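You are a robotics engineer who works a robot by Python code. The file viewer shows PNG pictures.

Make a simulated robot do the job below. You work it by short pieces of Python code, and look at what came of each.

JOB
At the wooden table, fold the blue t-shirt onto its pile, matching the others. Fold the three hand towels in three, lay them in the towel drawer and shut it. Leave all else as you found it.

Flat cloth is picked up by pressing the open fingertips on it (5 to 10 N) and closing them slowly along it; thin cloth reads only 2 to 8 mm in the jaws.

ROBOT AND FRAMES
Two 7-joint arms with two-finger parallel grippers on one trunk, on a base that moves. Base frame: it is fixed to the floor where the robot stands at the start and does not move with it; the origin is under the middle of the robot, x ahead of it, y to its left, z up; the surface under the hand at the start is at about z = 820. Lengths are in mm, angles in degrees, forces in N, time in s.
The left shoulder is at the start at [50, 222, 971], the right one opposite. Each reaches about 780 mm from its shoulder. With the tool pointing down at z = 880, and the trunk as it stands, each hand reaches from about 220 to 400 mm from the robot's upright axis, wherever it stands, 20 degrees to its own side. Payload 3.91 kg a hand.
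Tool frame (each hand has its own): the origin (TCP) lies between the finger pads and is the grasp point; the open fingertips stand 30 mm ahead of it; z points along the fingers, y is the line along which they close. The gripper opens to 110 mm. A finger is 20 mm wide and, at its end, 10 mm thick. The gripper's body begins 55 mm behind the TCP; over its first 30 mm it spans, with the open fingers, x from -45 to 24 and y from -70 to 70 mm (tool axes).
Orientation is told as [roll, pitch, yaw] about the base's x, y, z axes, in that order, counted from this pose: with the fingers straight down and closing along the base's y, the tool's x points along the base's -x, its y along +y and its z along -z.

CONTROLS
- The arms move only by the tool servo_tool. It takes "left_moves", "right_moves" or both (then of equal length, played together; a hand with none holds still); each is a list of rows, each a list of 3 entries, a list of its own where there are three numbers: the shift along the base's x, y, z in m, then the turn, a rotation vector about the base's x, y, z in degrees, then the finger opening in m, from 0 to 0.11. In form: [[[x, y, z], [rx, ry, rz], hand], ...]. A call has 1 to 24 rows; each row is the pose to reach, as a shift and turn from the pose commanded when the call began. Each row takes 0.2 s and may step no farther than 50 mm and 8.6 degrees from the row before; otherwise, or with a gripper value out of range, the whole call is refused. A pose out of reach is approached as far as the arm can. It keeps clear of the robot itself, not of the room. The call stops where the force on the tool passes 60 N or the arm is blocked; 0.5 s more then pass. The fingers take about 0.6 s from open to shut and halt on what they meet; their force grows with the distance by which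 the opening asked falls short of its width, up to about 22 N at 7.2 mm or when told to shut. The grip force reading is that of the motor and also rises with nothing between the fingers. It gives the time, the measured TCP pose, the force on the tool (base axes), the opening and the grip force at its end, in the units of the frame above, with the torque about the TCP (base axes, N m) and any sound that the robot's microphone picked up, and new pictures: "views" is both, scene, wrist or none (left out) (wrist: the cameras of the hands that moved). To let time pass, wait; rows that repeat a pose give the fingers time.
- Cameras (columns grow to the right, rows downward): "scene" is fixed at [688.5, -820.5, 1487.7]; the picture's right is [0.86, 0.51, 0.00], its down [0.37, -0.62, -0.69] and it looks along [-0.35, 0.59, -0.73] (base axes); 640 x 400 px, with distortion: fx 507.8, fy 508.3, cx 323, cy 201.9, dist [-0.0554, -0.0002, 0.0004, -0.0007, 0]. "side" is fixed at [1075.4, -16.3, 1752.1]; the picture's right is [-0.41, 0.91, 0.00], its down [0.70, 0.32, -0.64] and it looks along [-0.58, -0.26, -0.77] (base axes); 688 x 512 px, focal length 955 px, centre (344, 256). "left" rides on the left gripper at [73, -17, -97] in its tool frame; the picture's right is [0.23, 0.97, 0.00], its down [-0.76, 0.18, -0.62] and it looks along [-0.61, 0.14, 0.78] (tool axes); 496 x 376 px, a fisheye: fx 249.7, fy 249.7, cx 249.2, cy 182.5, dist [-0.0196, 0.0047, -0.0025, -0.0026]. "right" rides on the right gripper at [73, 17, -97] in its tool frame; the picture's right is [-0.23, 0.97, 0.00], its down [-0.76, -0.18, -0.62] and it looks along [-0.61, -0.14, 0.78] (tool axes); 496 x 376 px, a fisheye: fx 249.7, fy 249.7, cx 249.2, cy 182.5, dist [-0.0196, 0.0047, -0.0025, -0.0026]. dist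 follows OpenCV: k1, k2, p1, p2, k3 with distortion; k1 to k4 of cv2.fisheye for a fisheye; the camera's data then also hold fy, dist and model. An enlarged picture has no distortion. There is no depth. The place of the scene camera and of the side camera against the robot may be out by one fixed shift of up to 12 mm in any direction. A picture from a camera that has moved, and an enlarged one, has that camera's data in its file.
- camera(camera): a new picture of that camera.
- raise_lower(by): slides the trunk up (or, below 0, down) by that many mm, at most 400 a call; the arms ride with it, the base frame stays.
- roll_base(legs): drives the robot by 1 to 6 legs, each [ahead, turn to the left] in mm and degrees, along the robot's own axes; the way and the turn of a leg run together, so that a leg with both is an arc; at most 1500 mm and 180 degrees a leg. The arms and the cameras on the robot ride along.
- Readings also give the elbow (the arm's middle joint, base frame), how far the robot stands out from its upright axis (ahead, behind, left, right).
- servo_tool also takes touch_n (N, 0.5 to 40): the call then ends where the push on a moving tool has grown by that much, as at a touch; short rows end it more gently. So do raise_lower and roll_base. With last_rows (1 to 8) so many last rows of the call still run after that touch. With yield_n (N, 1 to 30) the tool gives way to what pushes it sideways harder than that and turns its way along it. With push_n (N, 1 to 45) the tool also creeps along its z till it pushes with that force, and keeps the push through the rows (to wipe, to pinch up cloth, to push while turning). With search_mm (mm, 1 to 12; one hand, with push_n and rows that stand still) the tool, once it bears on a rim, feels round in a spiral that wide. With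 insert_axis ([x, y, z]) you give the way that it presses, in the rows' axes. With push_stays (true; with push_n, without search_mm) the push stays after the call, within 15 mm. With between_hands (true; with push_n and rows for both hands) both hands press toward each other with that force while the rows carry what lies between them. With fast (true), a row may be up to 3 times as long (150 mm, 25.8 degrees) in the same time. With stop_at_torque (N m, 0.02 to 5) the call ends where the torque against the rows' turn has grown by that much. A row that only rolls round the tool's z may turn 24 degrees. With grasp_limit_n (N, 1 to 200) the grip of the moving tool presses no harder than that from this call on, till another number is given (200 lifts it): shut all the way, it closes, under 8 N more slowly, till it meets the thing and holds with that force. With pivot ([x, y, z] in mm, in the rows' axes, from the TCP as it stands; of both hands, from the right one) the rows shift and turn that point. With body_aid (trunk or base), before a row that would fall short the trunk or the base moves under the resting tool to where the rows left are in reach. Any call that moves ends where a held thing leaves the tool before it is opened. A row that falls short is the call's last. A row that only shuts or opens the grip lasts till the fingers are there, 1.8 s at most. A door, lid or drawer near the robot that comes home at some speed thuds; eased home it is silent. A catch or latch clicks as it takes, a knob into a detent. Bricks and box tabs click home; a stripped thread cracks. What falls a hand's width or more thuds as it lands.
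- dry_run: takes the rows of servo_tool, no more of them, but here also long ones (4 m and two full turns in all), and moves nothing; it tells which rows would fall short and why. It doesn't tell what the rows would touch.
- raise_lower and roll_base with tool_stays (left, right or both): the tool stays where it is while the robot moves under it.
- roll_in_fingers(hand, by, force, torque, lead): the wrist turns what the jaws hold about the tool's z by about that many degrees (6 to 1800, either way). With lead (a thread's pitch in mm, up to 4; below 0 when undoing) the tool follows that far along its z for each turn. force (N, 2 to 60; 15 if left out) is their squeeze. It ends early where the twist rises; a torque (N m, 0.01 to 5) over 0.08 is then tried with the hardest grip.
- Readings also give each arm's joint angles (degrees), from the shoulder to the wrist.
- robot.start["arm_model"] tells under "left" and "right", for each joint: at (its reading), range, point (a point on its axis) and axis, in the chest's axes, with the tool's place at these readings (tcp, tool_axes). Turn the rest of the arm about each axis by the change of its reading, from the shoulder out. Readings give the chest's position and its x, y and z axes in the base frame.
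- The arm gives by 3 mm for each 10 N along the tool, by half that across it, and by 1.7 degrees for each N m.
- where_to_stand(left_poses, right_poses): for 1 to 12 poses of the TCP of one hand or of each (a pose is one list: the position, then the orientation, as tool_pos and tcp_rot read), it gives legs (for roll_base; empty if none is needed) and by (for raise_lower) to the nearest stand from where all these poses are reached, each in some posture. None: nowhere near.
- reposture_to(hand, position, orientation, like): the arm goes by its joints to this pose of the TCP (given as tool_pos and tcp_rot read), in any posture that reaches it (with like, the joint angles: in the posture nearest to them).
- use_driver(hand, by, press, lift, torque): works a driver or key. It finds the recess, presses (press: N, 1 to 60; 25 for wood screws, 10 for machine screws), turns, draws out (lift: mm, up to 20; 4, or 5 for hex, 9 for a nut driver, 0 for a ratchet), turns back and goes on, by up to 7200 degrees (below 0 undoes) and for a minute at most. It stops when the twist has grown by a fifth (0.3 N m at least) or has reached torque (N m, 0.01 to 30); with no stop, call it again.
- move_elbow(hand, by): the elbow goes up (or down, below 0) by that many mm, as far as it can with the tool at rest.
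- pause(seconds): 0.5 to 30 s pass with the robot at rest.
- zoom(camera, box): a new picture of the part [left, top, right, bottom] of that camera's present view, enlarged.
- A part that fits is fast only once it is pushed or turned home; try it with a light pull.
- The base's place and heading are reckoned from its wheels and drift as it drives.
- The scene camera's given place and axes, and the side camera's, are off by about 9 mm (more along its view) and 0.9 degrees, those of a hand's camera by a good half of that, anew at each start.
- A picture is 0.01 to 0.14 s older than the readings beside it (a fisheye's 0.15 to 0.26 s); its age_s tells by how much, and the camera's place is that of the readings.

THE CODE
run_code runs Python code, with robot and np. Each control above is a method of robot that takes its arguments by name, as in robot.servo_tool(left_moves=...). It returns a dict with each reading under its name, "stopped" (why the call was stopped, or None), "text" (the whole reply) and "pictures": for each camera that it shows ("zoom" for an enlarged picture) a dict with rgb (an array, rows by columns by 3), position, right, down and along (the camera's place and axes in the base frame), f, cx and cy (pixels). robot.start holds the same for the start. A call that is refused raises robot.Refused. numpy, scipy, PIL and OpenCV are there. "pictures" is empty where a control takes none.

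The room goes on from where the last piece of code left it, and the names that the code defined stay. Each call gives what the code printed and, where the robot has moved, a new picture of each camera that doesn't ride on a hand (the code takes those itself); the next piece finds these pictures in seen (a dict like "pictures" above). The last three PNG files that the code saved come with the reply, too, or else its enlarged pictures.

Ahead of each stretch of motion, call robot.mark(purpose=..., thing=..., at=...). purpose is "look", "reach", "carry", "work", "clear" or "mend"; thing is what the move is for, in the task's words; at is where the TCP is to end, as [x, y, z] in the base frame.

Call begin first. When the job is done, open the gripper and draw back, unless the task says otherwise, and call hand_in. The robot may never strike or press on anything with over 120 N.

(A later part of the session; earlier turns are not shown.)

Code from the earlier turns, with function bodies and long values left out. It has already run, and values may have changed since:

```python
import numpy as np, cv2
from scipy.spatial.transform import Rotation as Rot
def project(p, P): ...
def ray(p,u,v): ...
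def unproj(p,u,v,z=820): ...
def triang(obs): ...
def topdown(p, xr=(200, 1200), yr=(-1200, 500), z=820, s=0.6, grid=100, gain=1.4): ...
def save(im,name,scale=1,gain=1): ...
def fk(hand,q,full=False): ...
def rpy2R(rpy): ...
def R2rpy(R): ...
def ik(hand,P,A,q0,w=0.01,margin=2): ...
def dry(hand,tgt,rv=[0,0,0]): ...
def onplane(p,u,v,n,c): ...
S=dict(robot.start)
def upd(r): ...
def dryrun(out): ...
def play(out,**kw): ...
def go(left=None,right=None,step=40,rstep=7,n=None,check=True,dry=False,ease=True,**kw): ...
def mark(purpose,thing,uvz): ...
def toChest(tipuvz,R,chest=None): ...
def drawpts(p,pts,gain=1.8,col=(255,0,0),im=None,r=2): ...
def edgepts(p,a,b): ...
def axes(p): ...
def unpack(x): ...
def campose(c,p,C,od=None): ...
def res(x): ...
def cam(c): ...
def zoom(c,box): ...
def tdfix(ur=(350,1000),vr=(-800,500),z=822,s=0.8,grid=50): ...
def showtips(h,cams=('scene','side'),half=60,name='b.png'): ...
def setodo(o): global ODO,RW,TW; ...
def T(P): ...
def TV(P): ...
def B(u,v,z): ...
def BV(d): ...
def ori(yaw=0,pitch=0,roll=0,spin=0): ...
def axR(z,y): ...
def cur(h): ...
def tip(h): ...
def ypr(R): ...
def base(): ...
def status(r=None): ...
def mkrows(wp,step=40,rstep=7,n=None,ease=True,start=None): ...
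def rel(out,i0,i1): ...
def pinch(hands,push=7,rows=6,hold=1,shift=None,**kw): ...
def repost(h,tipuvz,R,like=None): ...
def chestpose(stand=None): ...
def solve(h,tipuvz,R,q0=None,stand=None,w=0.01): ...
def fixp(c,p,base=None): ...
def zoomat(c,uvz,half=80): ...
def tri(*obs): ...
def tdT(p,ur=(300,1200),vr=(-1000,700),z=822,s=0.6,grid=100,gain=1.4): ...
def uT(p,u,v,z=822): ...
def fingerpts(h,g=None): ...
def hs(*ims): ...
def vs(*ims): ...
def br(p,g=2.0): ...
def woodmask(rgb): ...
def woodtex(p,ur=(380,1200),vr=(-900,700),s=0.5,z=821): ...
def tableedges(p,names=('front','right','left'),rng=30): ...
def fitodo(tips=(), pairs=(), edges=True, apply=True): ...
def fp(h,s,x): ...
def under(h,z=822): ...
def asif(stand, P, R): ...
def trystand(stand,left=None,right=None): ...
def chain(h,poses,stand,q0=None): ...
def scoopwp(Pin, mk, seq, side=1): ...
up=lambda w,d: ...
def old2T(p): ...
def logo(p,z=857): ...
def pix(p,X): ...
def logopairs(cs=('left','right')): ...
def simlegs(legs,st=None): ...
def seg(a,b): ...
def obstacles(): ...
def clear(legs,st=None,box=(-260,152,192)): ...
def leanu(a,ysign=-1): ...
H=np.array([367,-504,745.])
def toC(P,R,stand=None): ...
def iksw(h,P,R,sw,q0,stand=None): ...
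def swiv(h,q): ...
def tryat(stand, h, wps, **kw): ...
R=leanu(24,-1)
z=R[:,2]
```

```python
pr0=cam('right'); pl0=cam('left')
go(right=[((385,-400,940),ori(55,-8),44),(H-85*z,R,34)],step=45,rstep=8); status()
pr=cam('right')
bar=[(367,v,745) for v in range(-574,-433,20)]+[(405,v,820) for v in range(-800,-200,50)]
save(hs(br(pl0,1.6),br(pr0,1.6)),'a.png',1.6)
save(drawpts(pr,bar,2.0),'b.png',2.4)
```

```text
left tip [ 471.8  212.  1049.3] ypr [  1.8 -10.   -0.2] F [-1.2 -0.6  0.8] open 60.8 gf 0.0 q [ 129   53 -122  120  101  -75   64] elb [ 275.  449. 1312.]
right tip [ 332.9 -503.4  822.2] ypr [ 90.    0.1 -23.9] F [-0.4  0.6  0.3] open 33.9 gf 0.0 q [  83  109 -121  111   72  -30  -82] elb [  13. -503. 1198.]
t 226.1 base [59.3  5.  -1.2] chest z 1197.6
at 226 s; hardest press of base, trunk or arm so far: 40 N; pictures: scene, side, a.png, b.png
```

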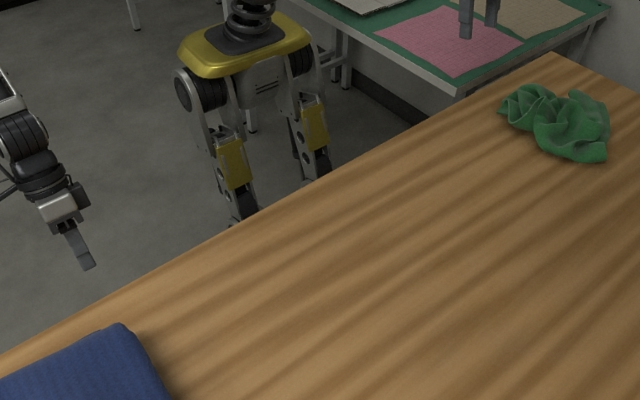

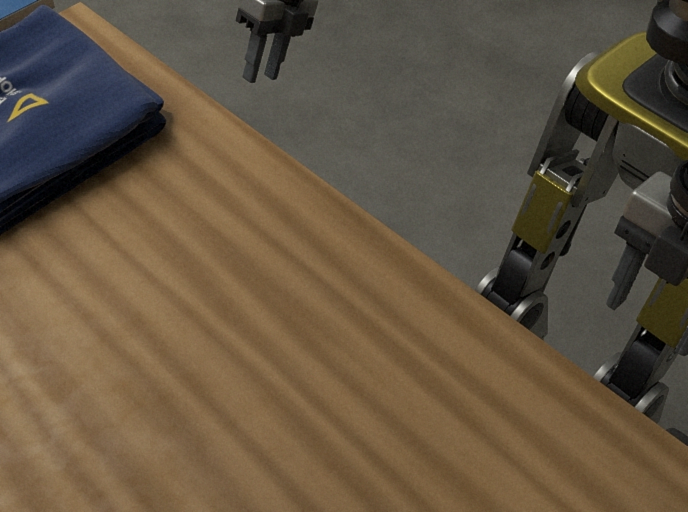

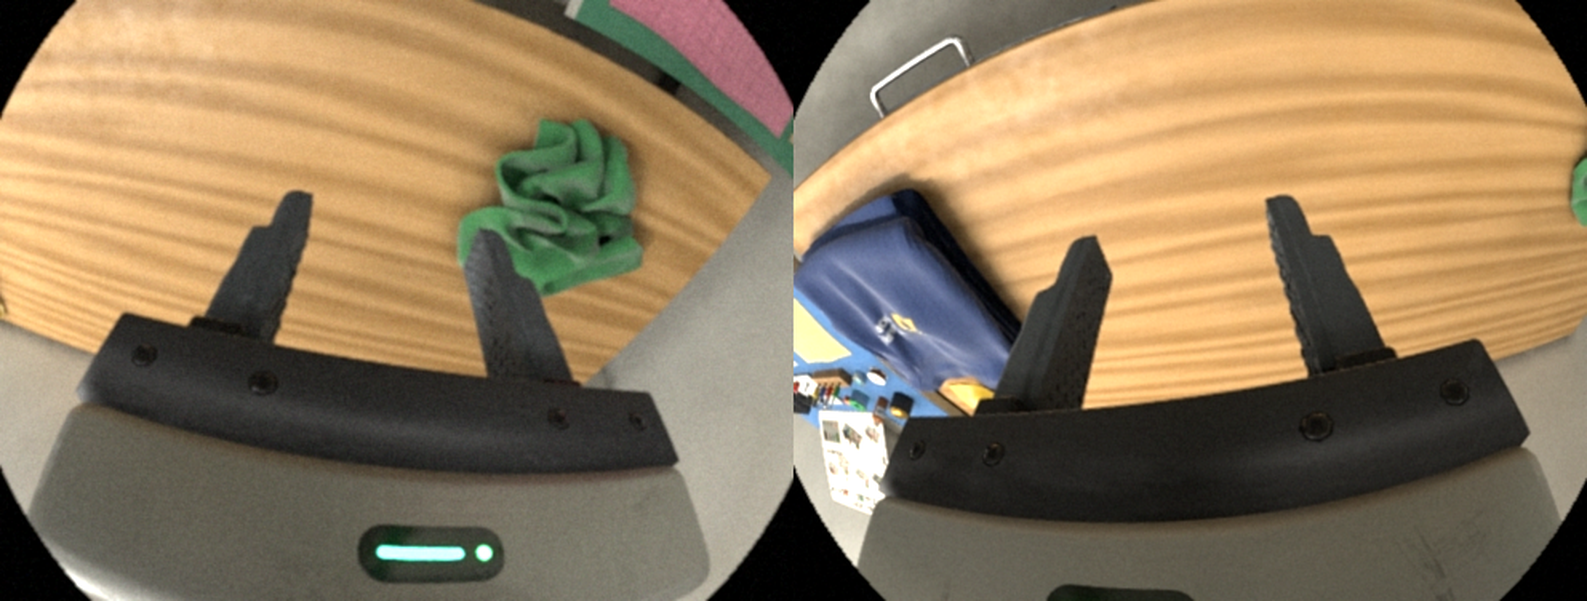

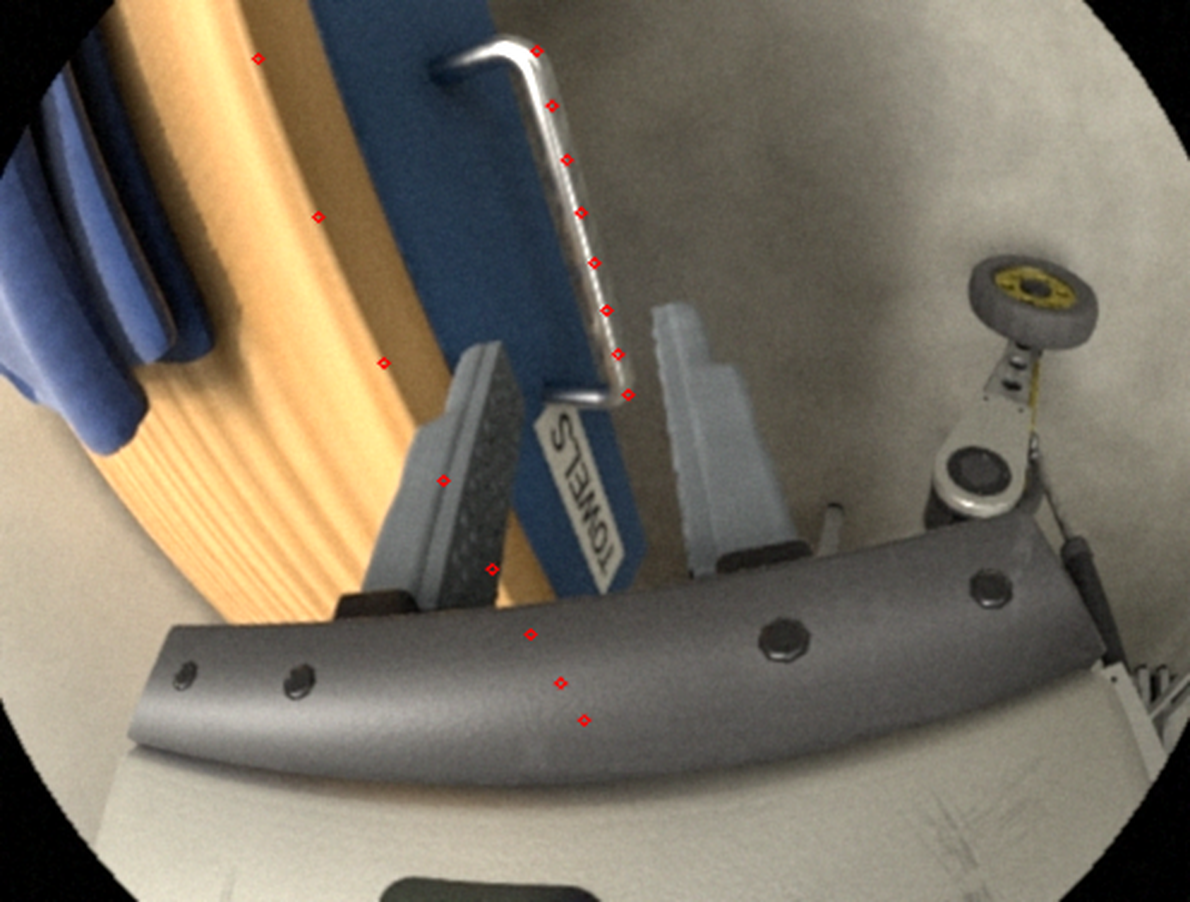

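```python
print(tri((pr0,100.9,25.5),(pr,259.5,167.5)))
print(tri((pr0,49.8,59.0),(pr,218,18.5)))
for x,y in ((536,100),(566,200),(596,310)):
    print(np.round(uT(pr,x/2.4,y/2.4,745),1),np.round(uT(pr,x/2.4,y/2.4,750),1))
print('posts',np.round(uT(pr,440/2.4,68/2.4,748),1),np.round(uT(pr,548/2.4,398/2.4,748),1))
zz=zoom('right',[170,0,340,220]); save(br(zz,2),'a.png',1.6)
```

```text
(array([ 374.2, -429.4,  744. ]), array([3.4, 3.4]))
(array([ 378.5, -578.2,  735.8]), array([2.1, 2.1]))
[ 372.1 -556.7  745. ] [ 369.2 -557.2  750. ]
[ 371.4 -519.   745. ] [ 368.4 -520.5  750. ]
[ 371.3 -473.8  745. ] [ 368.4 -476.5  750. ]
posts [ 404.  -577.9  748. ] [ 404.8 -431.5  748. ]
at 226 s; hardest press of base, trunk or arm so far: 40 N; pictures: a.png
```

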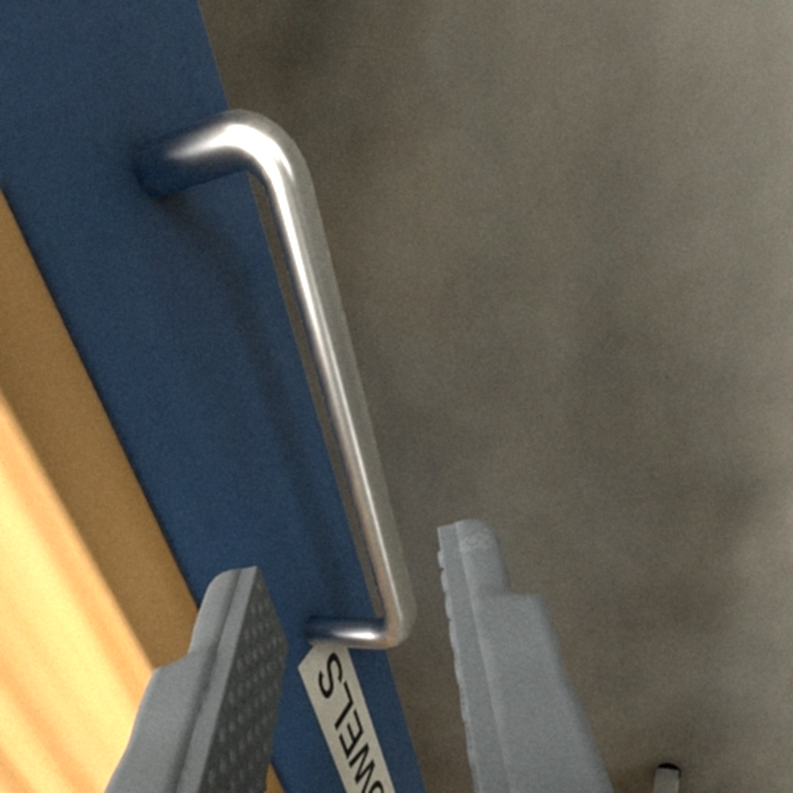

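```python
H=np.array([374,-504,741.]); R=leanu(28,-1); z=R[:,2]
G=H+16*z
mark('reach','towel drawer handle',G)
r=go(right=[(H-25*z,R,27),(G,R,27)],step=25); status()
F=np.array(S['right_wrist_force'])
if np.linalg.norm(F)<8 and not S.get('stopped'):
    go(right=[(G,R,0)],n=1); status()
    if 5<S['right_opening']<14:
        mark('work','towel drawer',G+[-170,0,0])
        go(right=[(G+[-170,0,0],R,0)],step=22,yield_n=8); status()
pr=cam('right'); save(br(pr,2),'a.png',2)
```

```text
left tip [ 471.8  212.  1049.3] ypr [  1.8 -10.   -0.2] F [-1.9 -0.7  0.3] open 60.8 gf 0.0 q [ 129   53 -123  120  101  -74   64] elb [ 277.  448. 1314.]
right tip [ 381.3 -504.   727.4] ypr [ 90.1  -0.2 -27.9] F [-0.6 -0.2  0. ] open 27.7 gf 0.1 q [  63   84 -122   92   28   -6  -26] elb [ 131. -513. 1170.]
t 227.8 base [59.3  5.  -1.2] chest z 1200.3
left tip [ 471.6  211.8 1049.3] ypr [  1.8 -10.   -0.2] F [-1.8 -0.8  0.4] open 60.8 gf 0.1 q [ 129   53 -123  120  101  -74   64] elb [ 277.  448. 1314.]
right tip [ 380.5 -504.2  726.3] ypr [ 90.5   0.2 -28.2] F [-3.  -0.5 -0.1] open 11.7 gf 21.6 q [  60   84 -119   92   24   -6  -23] elb [ 129. -513. 1168.]
t 228.5 base [59.3  5.  -1.2] chest z 1200.3
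left tip [ 471.9  211.5 1049.3] ypr [  1.8 -10.   -0.2] F [-1.5  0.2  0.7] open 60.8 gf 0.0 q [ 129   53 -123  120  101  -74   64] elb [ 277.  448. 1314.]
right tip [ 214.1 -505.8  726.5] ypr [ 90.2   0.7 -28.4] F [ 4.9 -2.5  0.9] open 11.7 gf 22.1 q [  35   96 -119  102  -78  -23   72] elb [  78. -515. 1207.]
t 230.7 base [59.3  5.  -1.2] chest z 1200.4
at 231 s; hardest press of base, trunk or arm so far: 40 N; pictures: scene, side, a.png
```

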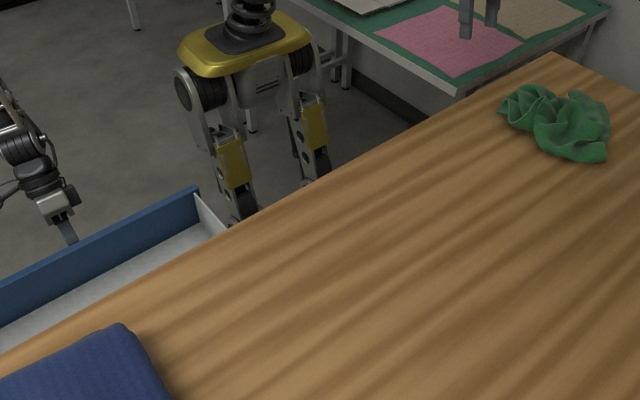

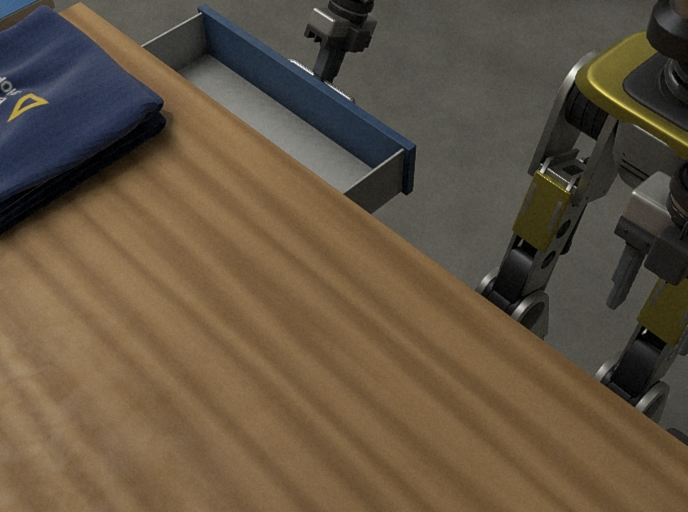

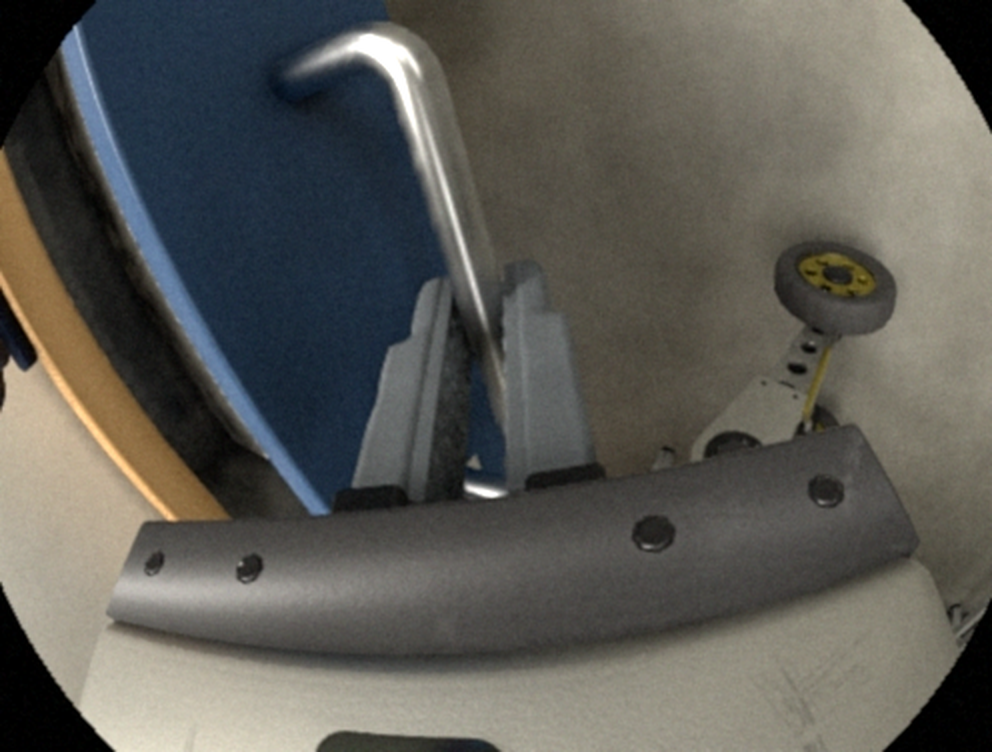

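```python
zz=zoom('right',[0,60,200,280]); save(br(zz,5),'a.png',1.8)
zs=zoom('side',[120,0,440,240]); save(br(zs,2),'b.png',1.6)
print(np.round(uT(zz,10,10,790)))
go(right=[(tip('right')+[-190,0,0],cur('right')[1],0)],dry=True)
```

```text
[ 229. -625.  790.]
6 rows: every row is in reach
at 231 s; hardest press of base, trunk or arm so far: 40 N; pictures: scene, side, a.png, b.png
```

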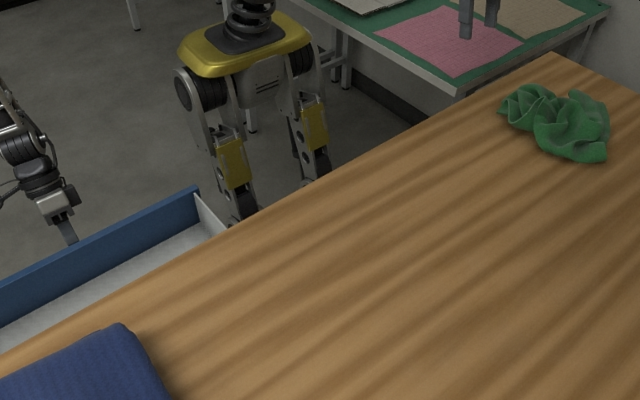

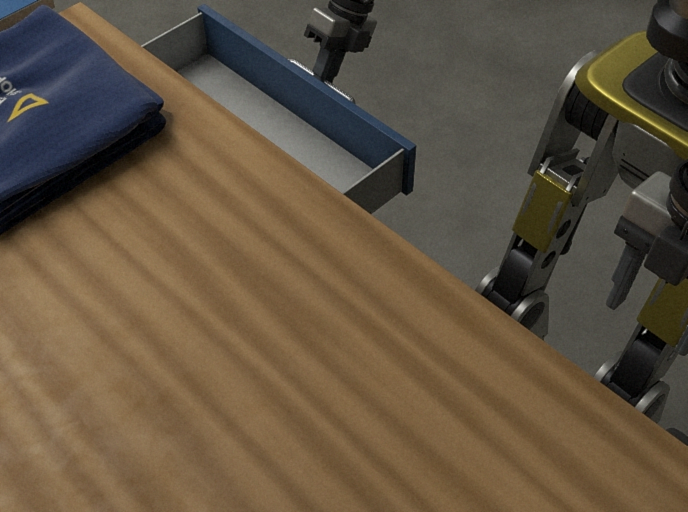

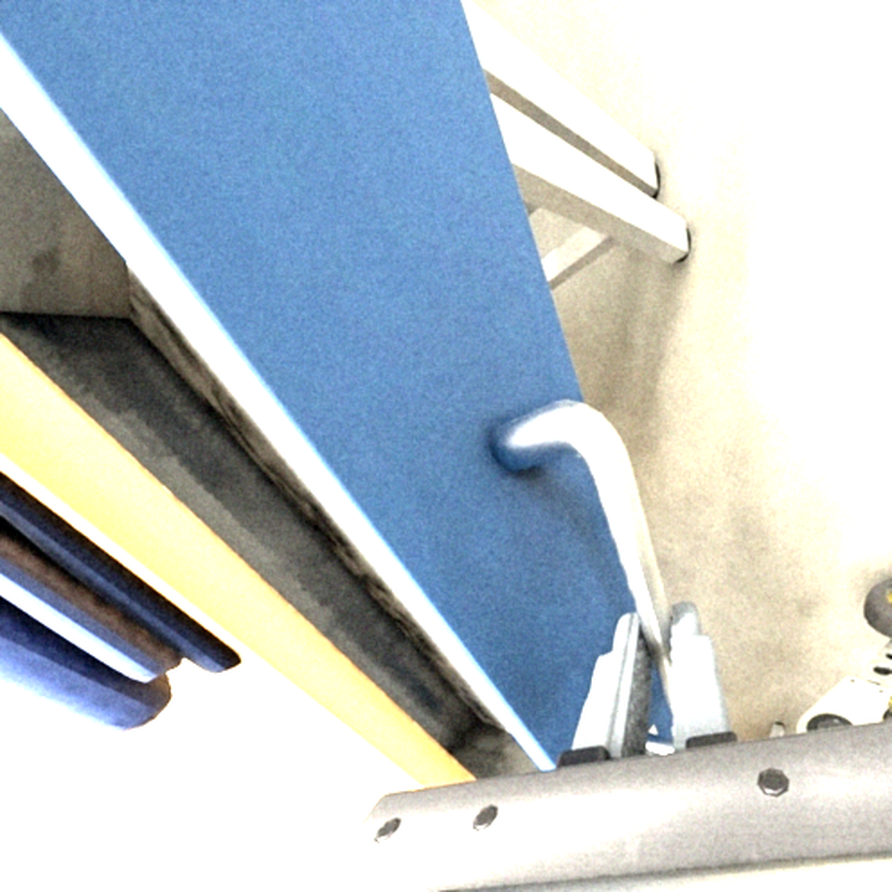

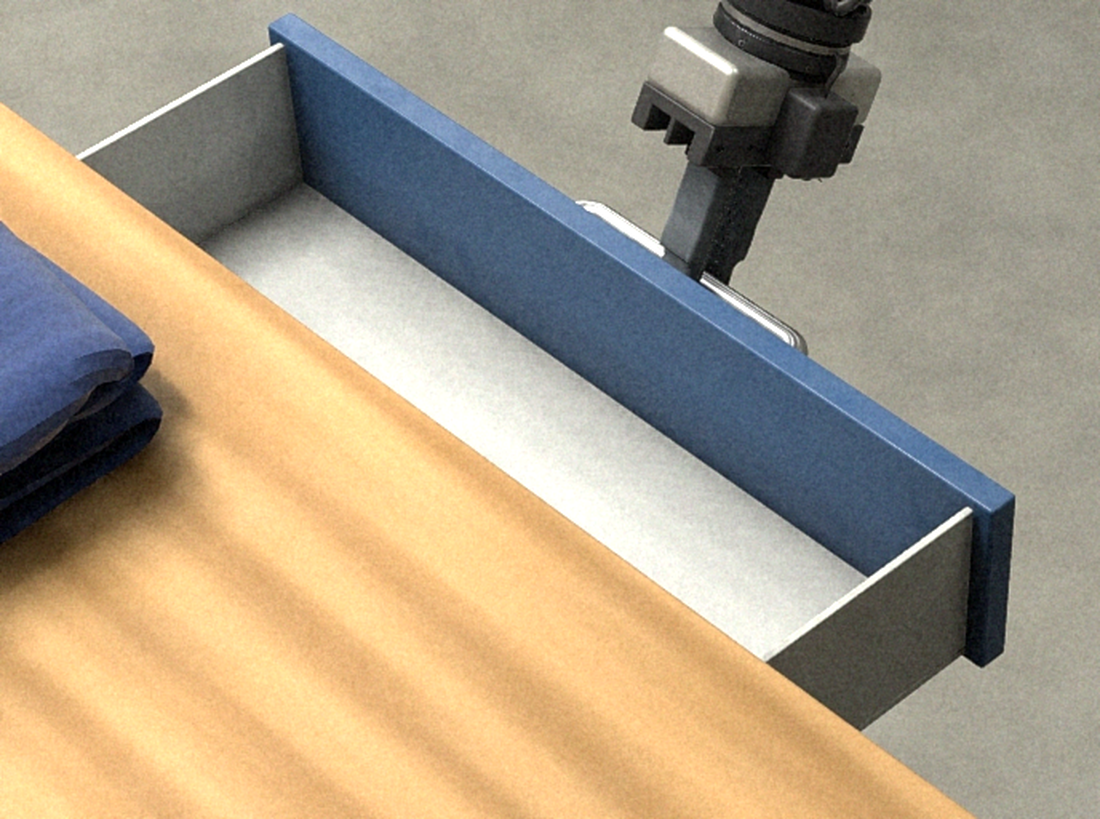

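```python
k=1100/zs['rgb'].shape[1]
tipnow=tip('right'); uf=408-(381-tipnow[0]); print('front outer u',uf)
for nm,(x,y) in dict(topR_in=(283,45),botR=(305,182),topL=(970,510),panelL_out=(1013,497),panelR_out=(291,14),panelL_in=(993,510),panelL_bot=(983,665)).items():
    print(nm,[np.round(onplane(zs,x/k,y/k,[1,0,0],u)) for u in ((uf,) if 'out' in nm else (uf+16,uf+18))])
for nm,(x,y) in dict(backR_bot=(130,318),backR_up=(128,262),sideR_bot=(2,313)).items():
    print(nm,[np.round(onplane(zz,x/1.8,y/1.8,[0,1,0],v)) for v in (-750,-760)])
for nm,(x,y) in dict(backL_bot=(497,730)).items():
    print(nm,[np.round(uT(zz,x/1.8,y/1.8,z_)) for z_ in (680,690)])
```

```text
front outer u 241.10351843665092
topR_in [array([ 257., -729.,  782.]), array([ 259., -726.,  784.])]
botR [array([ 257., -726.,  700.]), array([ 259., -723.,  703.])]
topL [array([ 257., -273.,  786.]), array([ 259., -271.,  788.])]
panelL_out [array([ 241., -263.,  789.])]
panelR_out [array([ 241., -742.,  785.])]
panelL_in [array([ 257., -260.,  794.]), array([ 259., -258.,  797.])]
panelL_bot [array([ 257., -259.,  700.]), array([ 259., -258.,  703.])]
backR_bot [array([ 723., -750.,  677.]), array([ 756., -760.,  669.])]
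backR_up [array([ 626., -750.,  679.]), array([ 654., -760.,  670.])]
sideR_bot [array([ 725., -750.,  740.]), array([ 759., -760.,  735.])]
backL_bot [array([ 679., -212.,  680.]), array([ 641., -237.,  690.])]
at 231 s; hardest press of base, trunk or arm so far: 40 N; pictures: none, as the robot has not moved
```

```python
T0=tip('right'); R0_=cur('right')[1]
mark('work','towel drawer',T0+[-175,0,0])
go(right=[(T0+[-175,0,0],R0_,0)],step=12,ease=False,yield_n=8,touch_n=12); status()
print(S.get('stopped'), 381-tip('right')[0])
print([l for l in S.get('text','').split('\n') if 'sound' in l])
```

```text
left tip [ 471.8  211.3 1049.4] ypr [  1.8 -10.   -0.1] F [-1.4  0.3  0.8] open 60.8 gf 0.0 q [ 129   53 -123  120  101  -74   64] elb [ 277.  448. 1314.]
right tip [  40.1 -507.3  726.7] ypr [ 90.7   0.4 -30.6] F [ 3.2 -7.  -1. ] open 11.7 gf 22.1 q [  14   84 -138   90  -85  -65   84] elb [  90. -512. 1156.]
t 238.1 base [59.3  5.  -1.2] chest z 1200.3
None 340.8705048065853
[]
at 238 s; hardest press of base, trunk or arm so far: 40 N; pictures: scene, side
```

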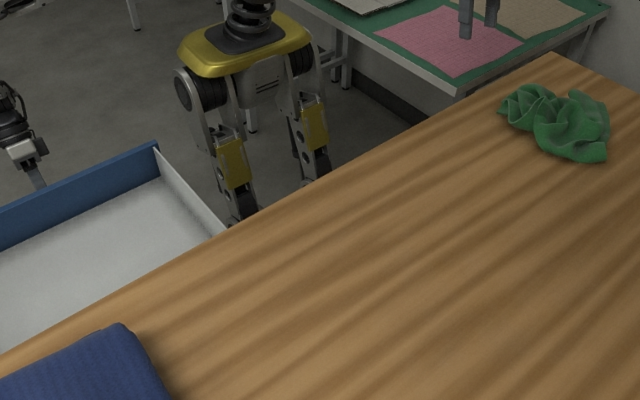

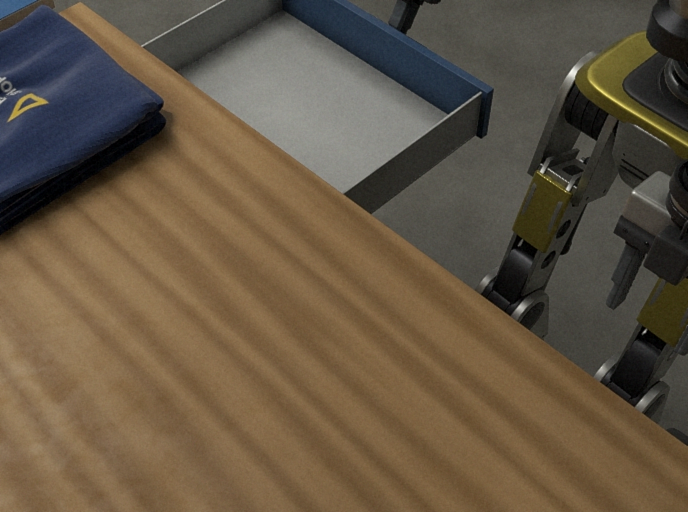

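```python
DRAW=341
def pano(c,gain=1.6):
    rows=[]
    for y0,y1 in ((0,190),(186,376)):
        rows.append(hs(*[br(zoom(c,[x0,y0,x0+190,y1]),gain) for x0 in (0,153,306)]))
    return vs(*rows)
save(pano('right',2.0),'a.png',1); save(pano('left'),'b.png',1)
```

```text
at 238 s; hardest press of base, trunk or arm so far: 40 N; pictures: a.png, b.png
```

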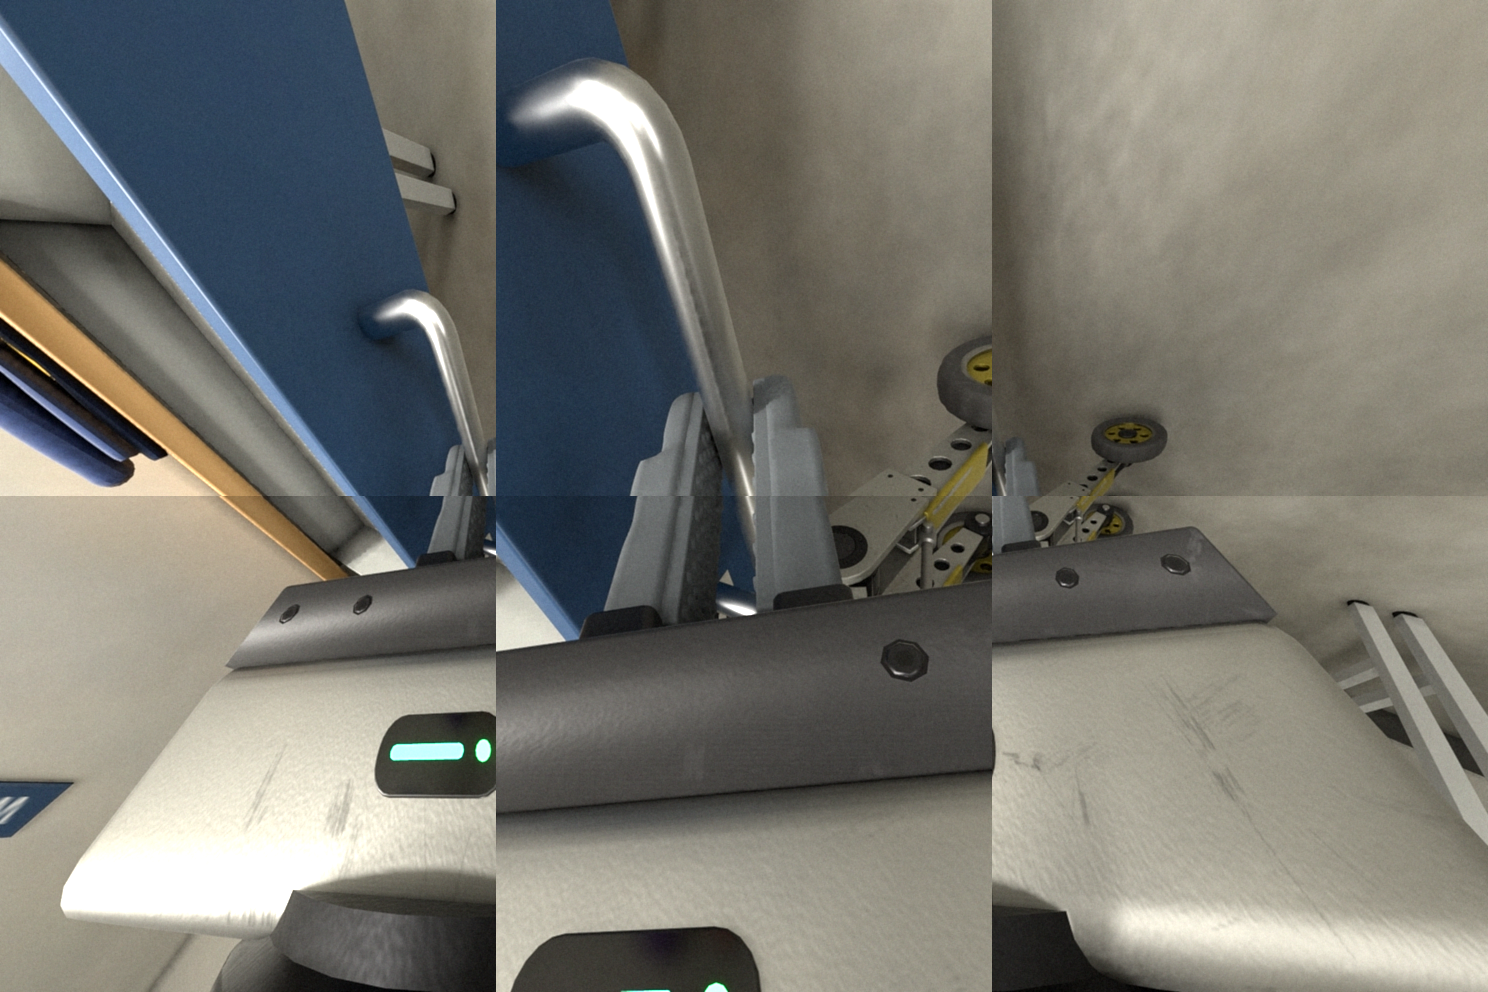

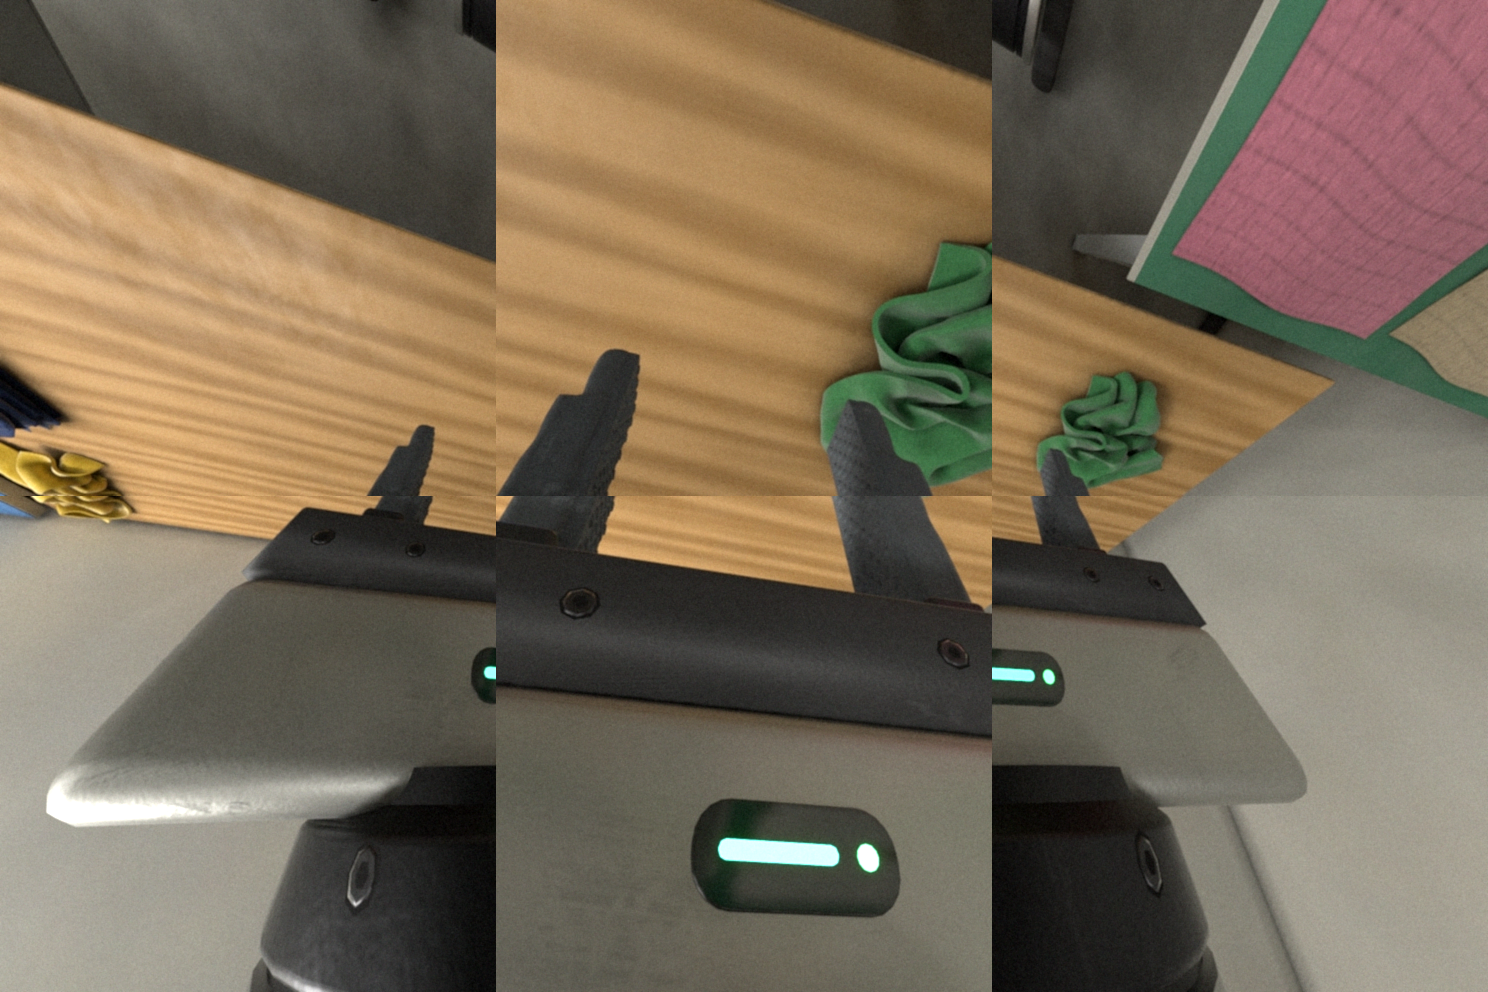

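```python
gc=zoomat('left',(590,430,840),62); save(np.rot90(br(gc,1.8),2).copy(),'a.png',2.2)
yb=zoom('left',[0,160,60,220]); save(np.rot90(br(yb,1.8),2).copy(),'b.png',2.2)
gb=zoom('scene',[490,70,620,175]); save(br(gb,1.8),'c.png',2)
```

```text
at 238 s; hardest press of base, trunk or arm so far: 40 N; pictures: a.png, b.png, c.png
```

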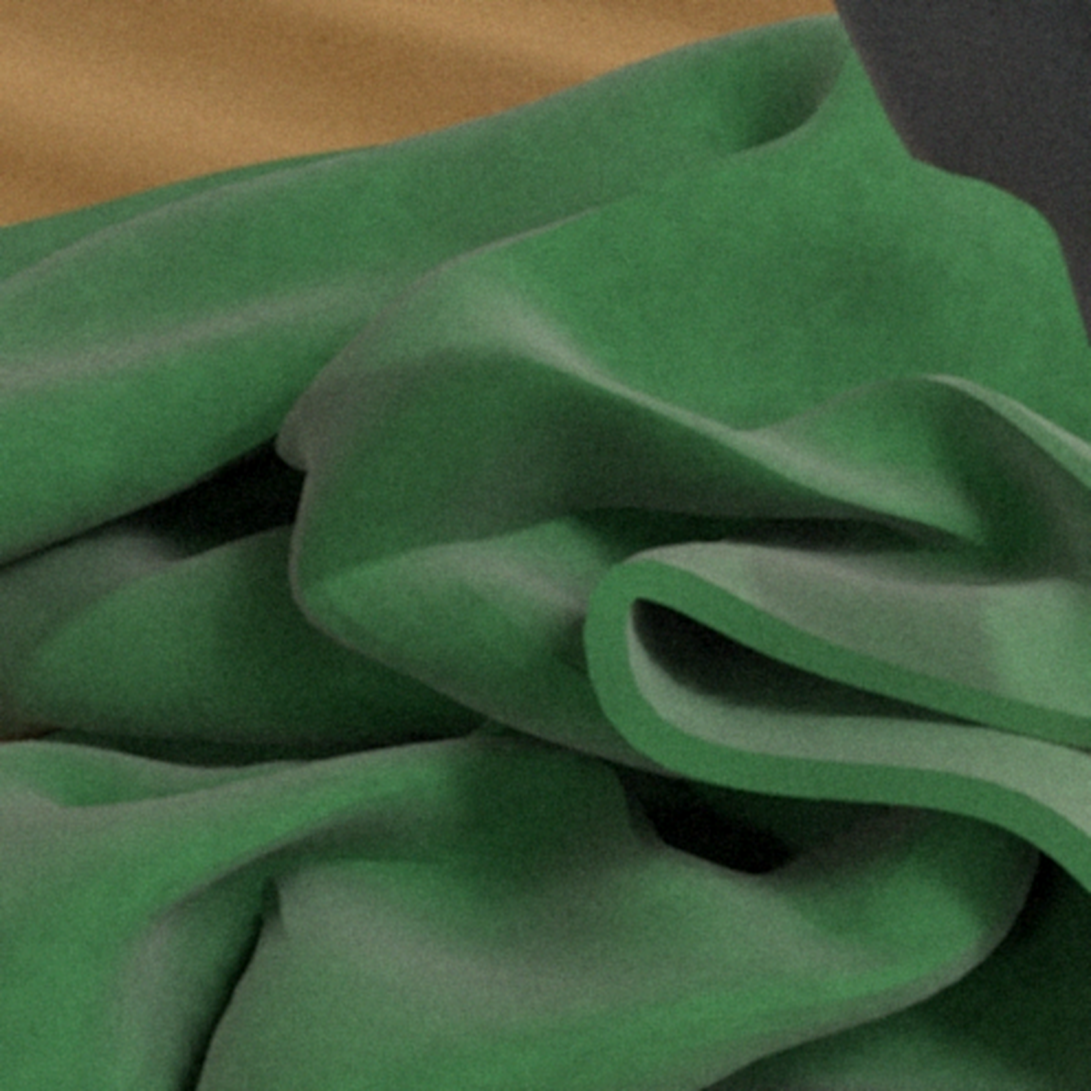

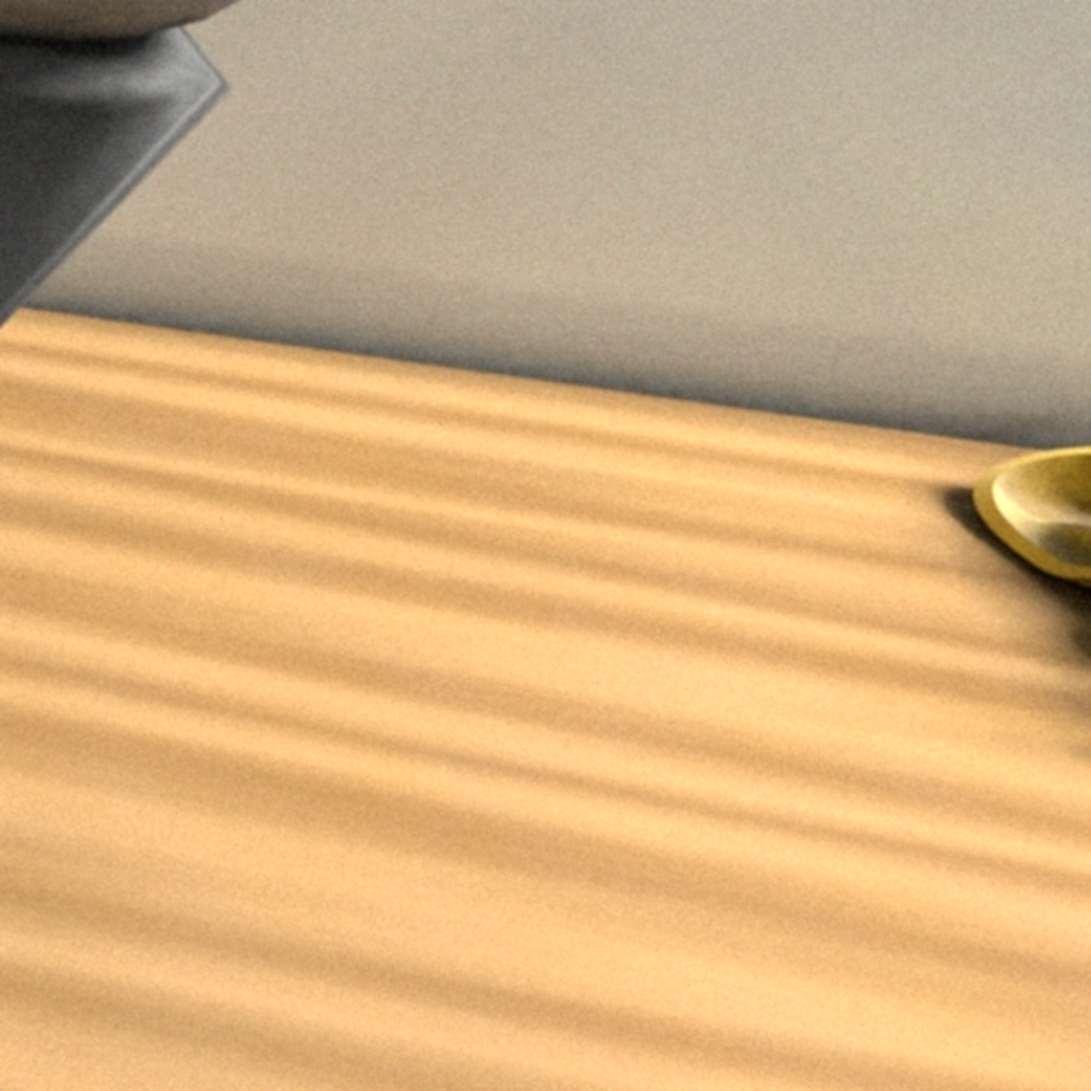

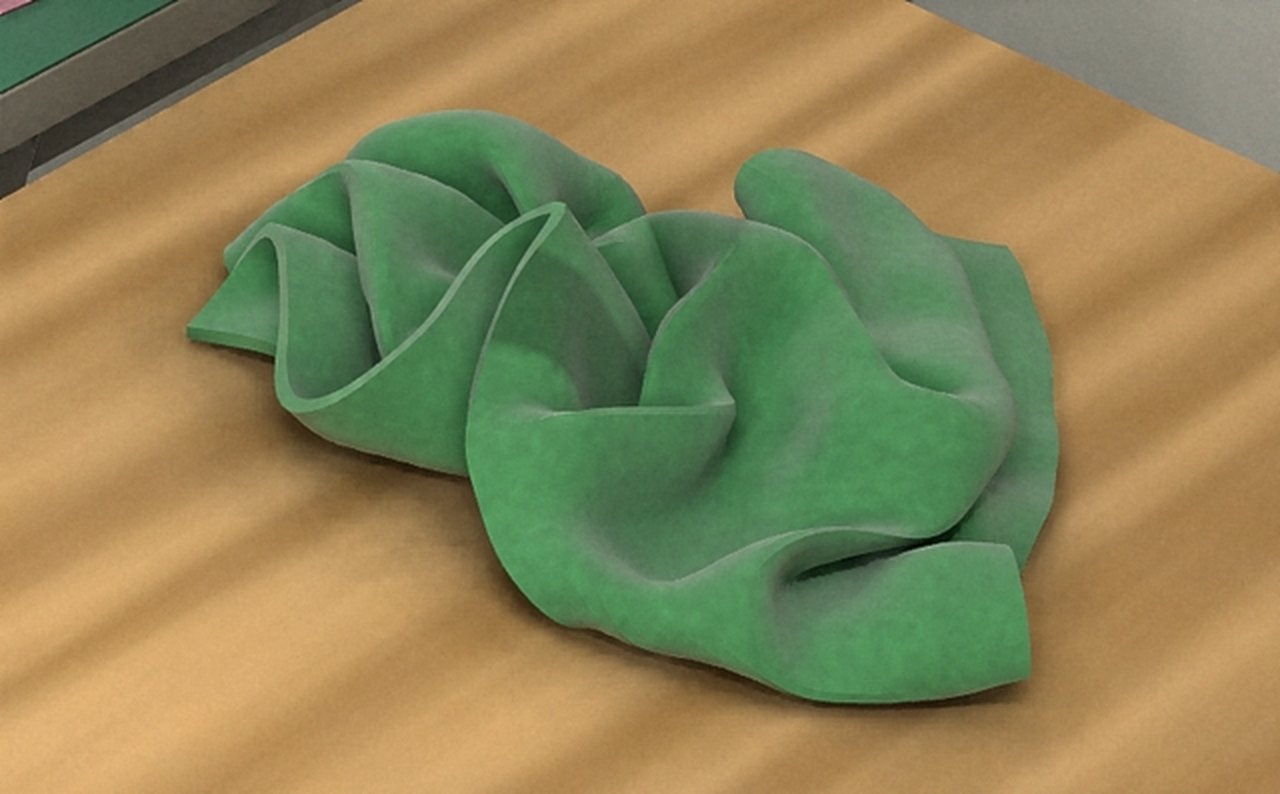

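```python
yb=zoom('left',[0,100,150,250]); 
y2=zoom('left',[0,170,20,200]);
g2=zoom('scene',[300,0,480,90]); save(br(g2,1.8),'c.png',2)
print(project(cam('left'),np.array([B(1000,-680,840)])) if False else '')
save(hs(np.rot90(br(yb,1.8),2).copy()),'a.png',2)
save(br(robot.start['pictures']['scene'],1.6),'b.png',2)
```

```text
at 238 s; hardest press of base, trunk or arm so far: 40 N; pictures: c.png, a.png, b.png
```

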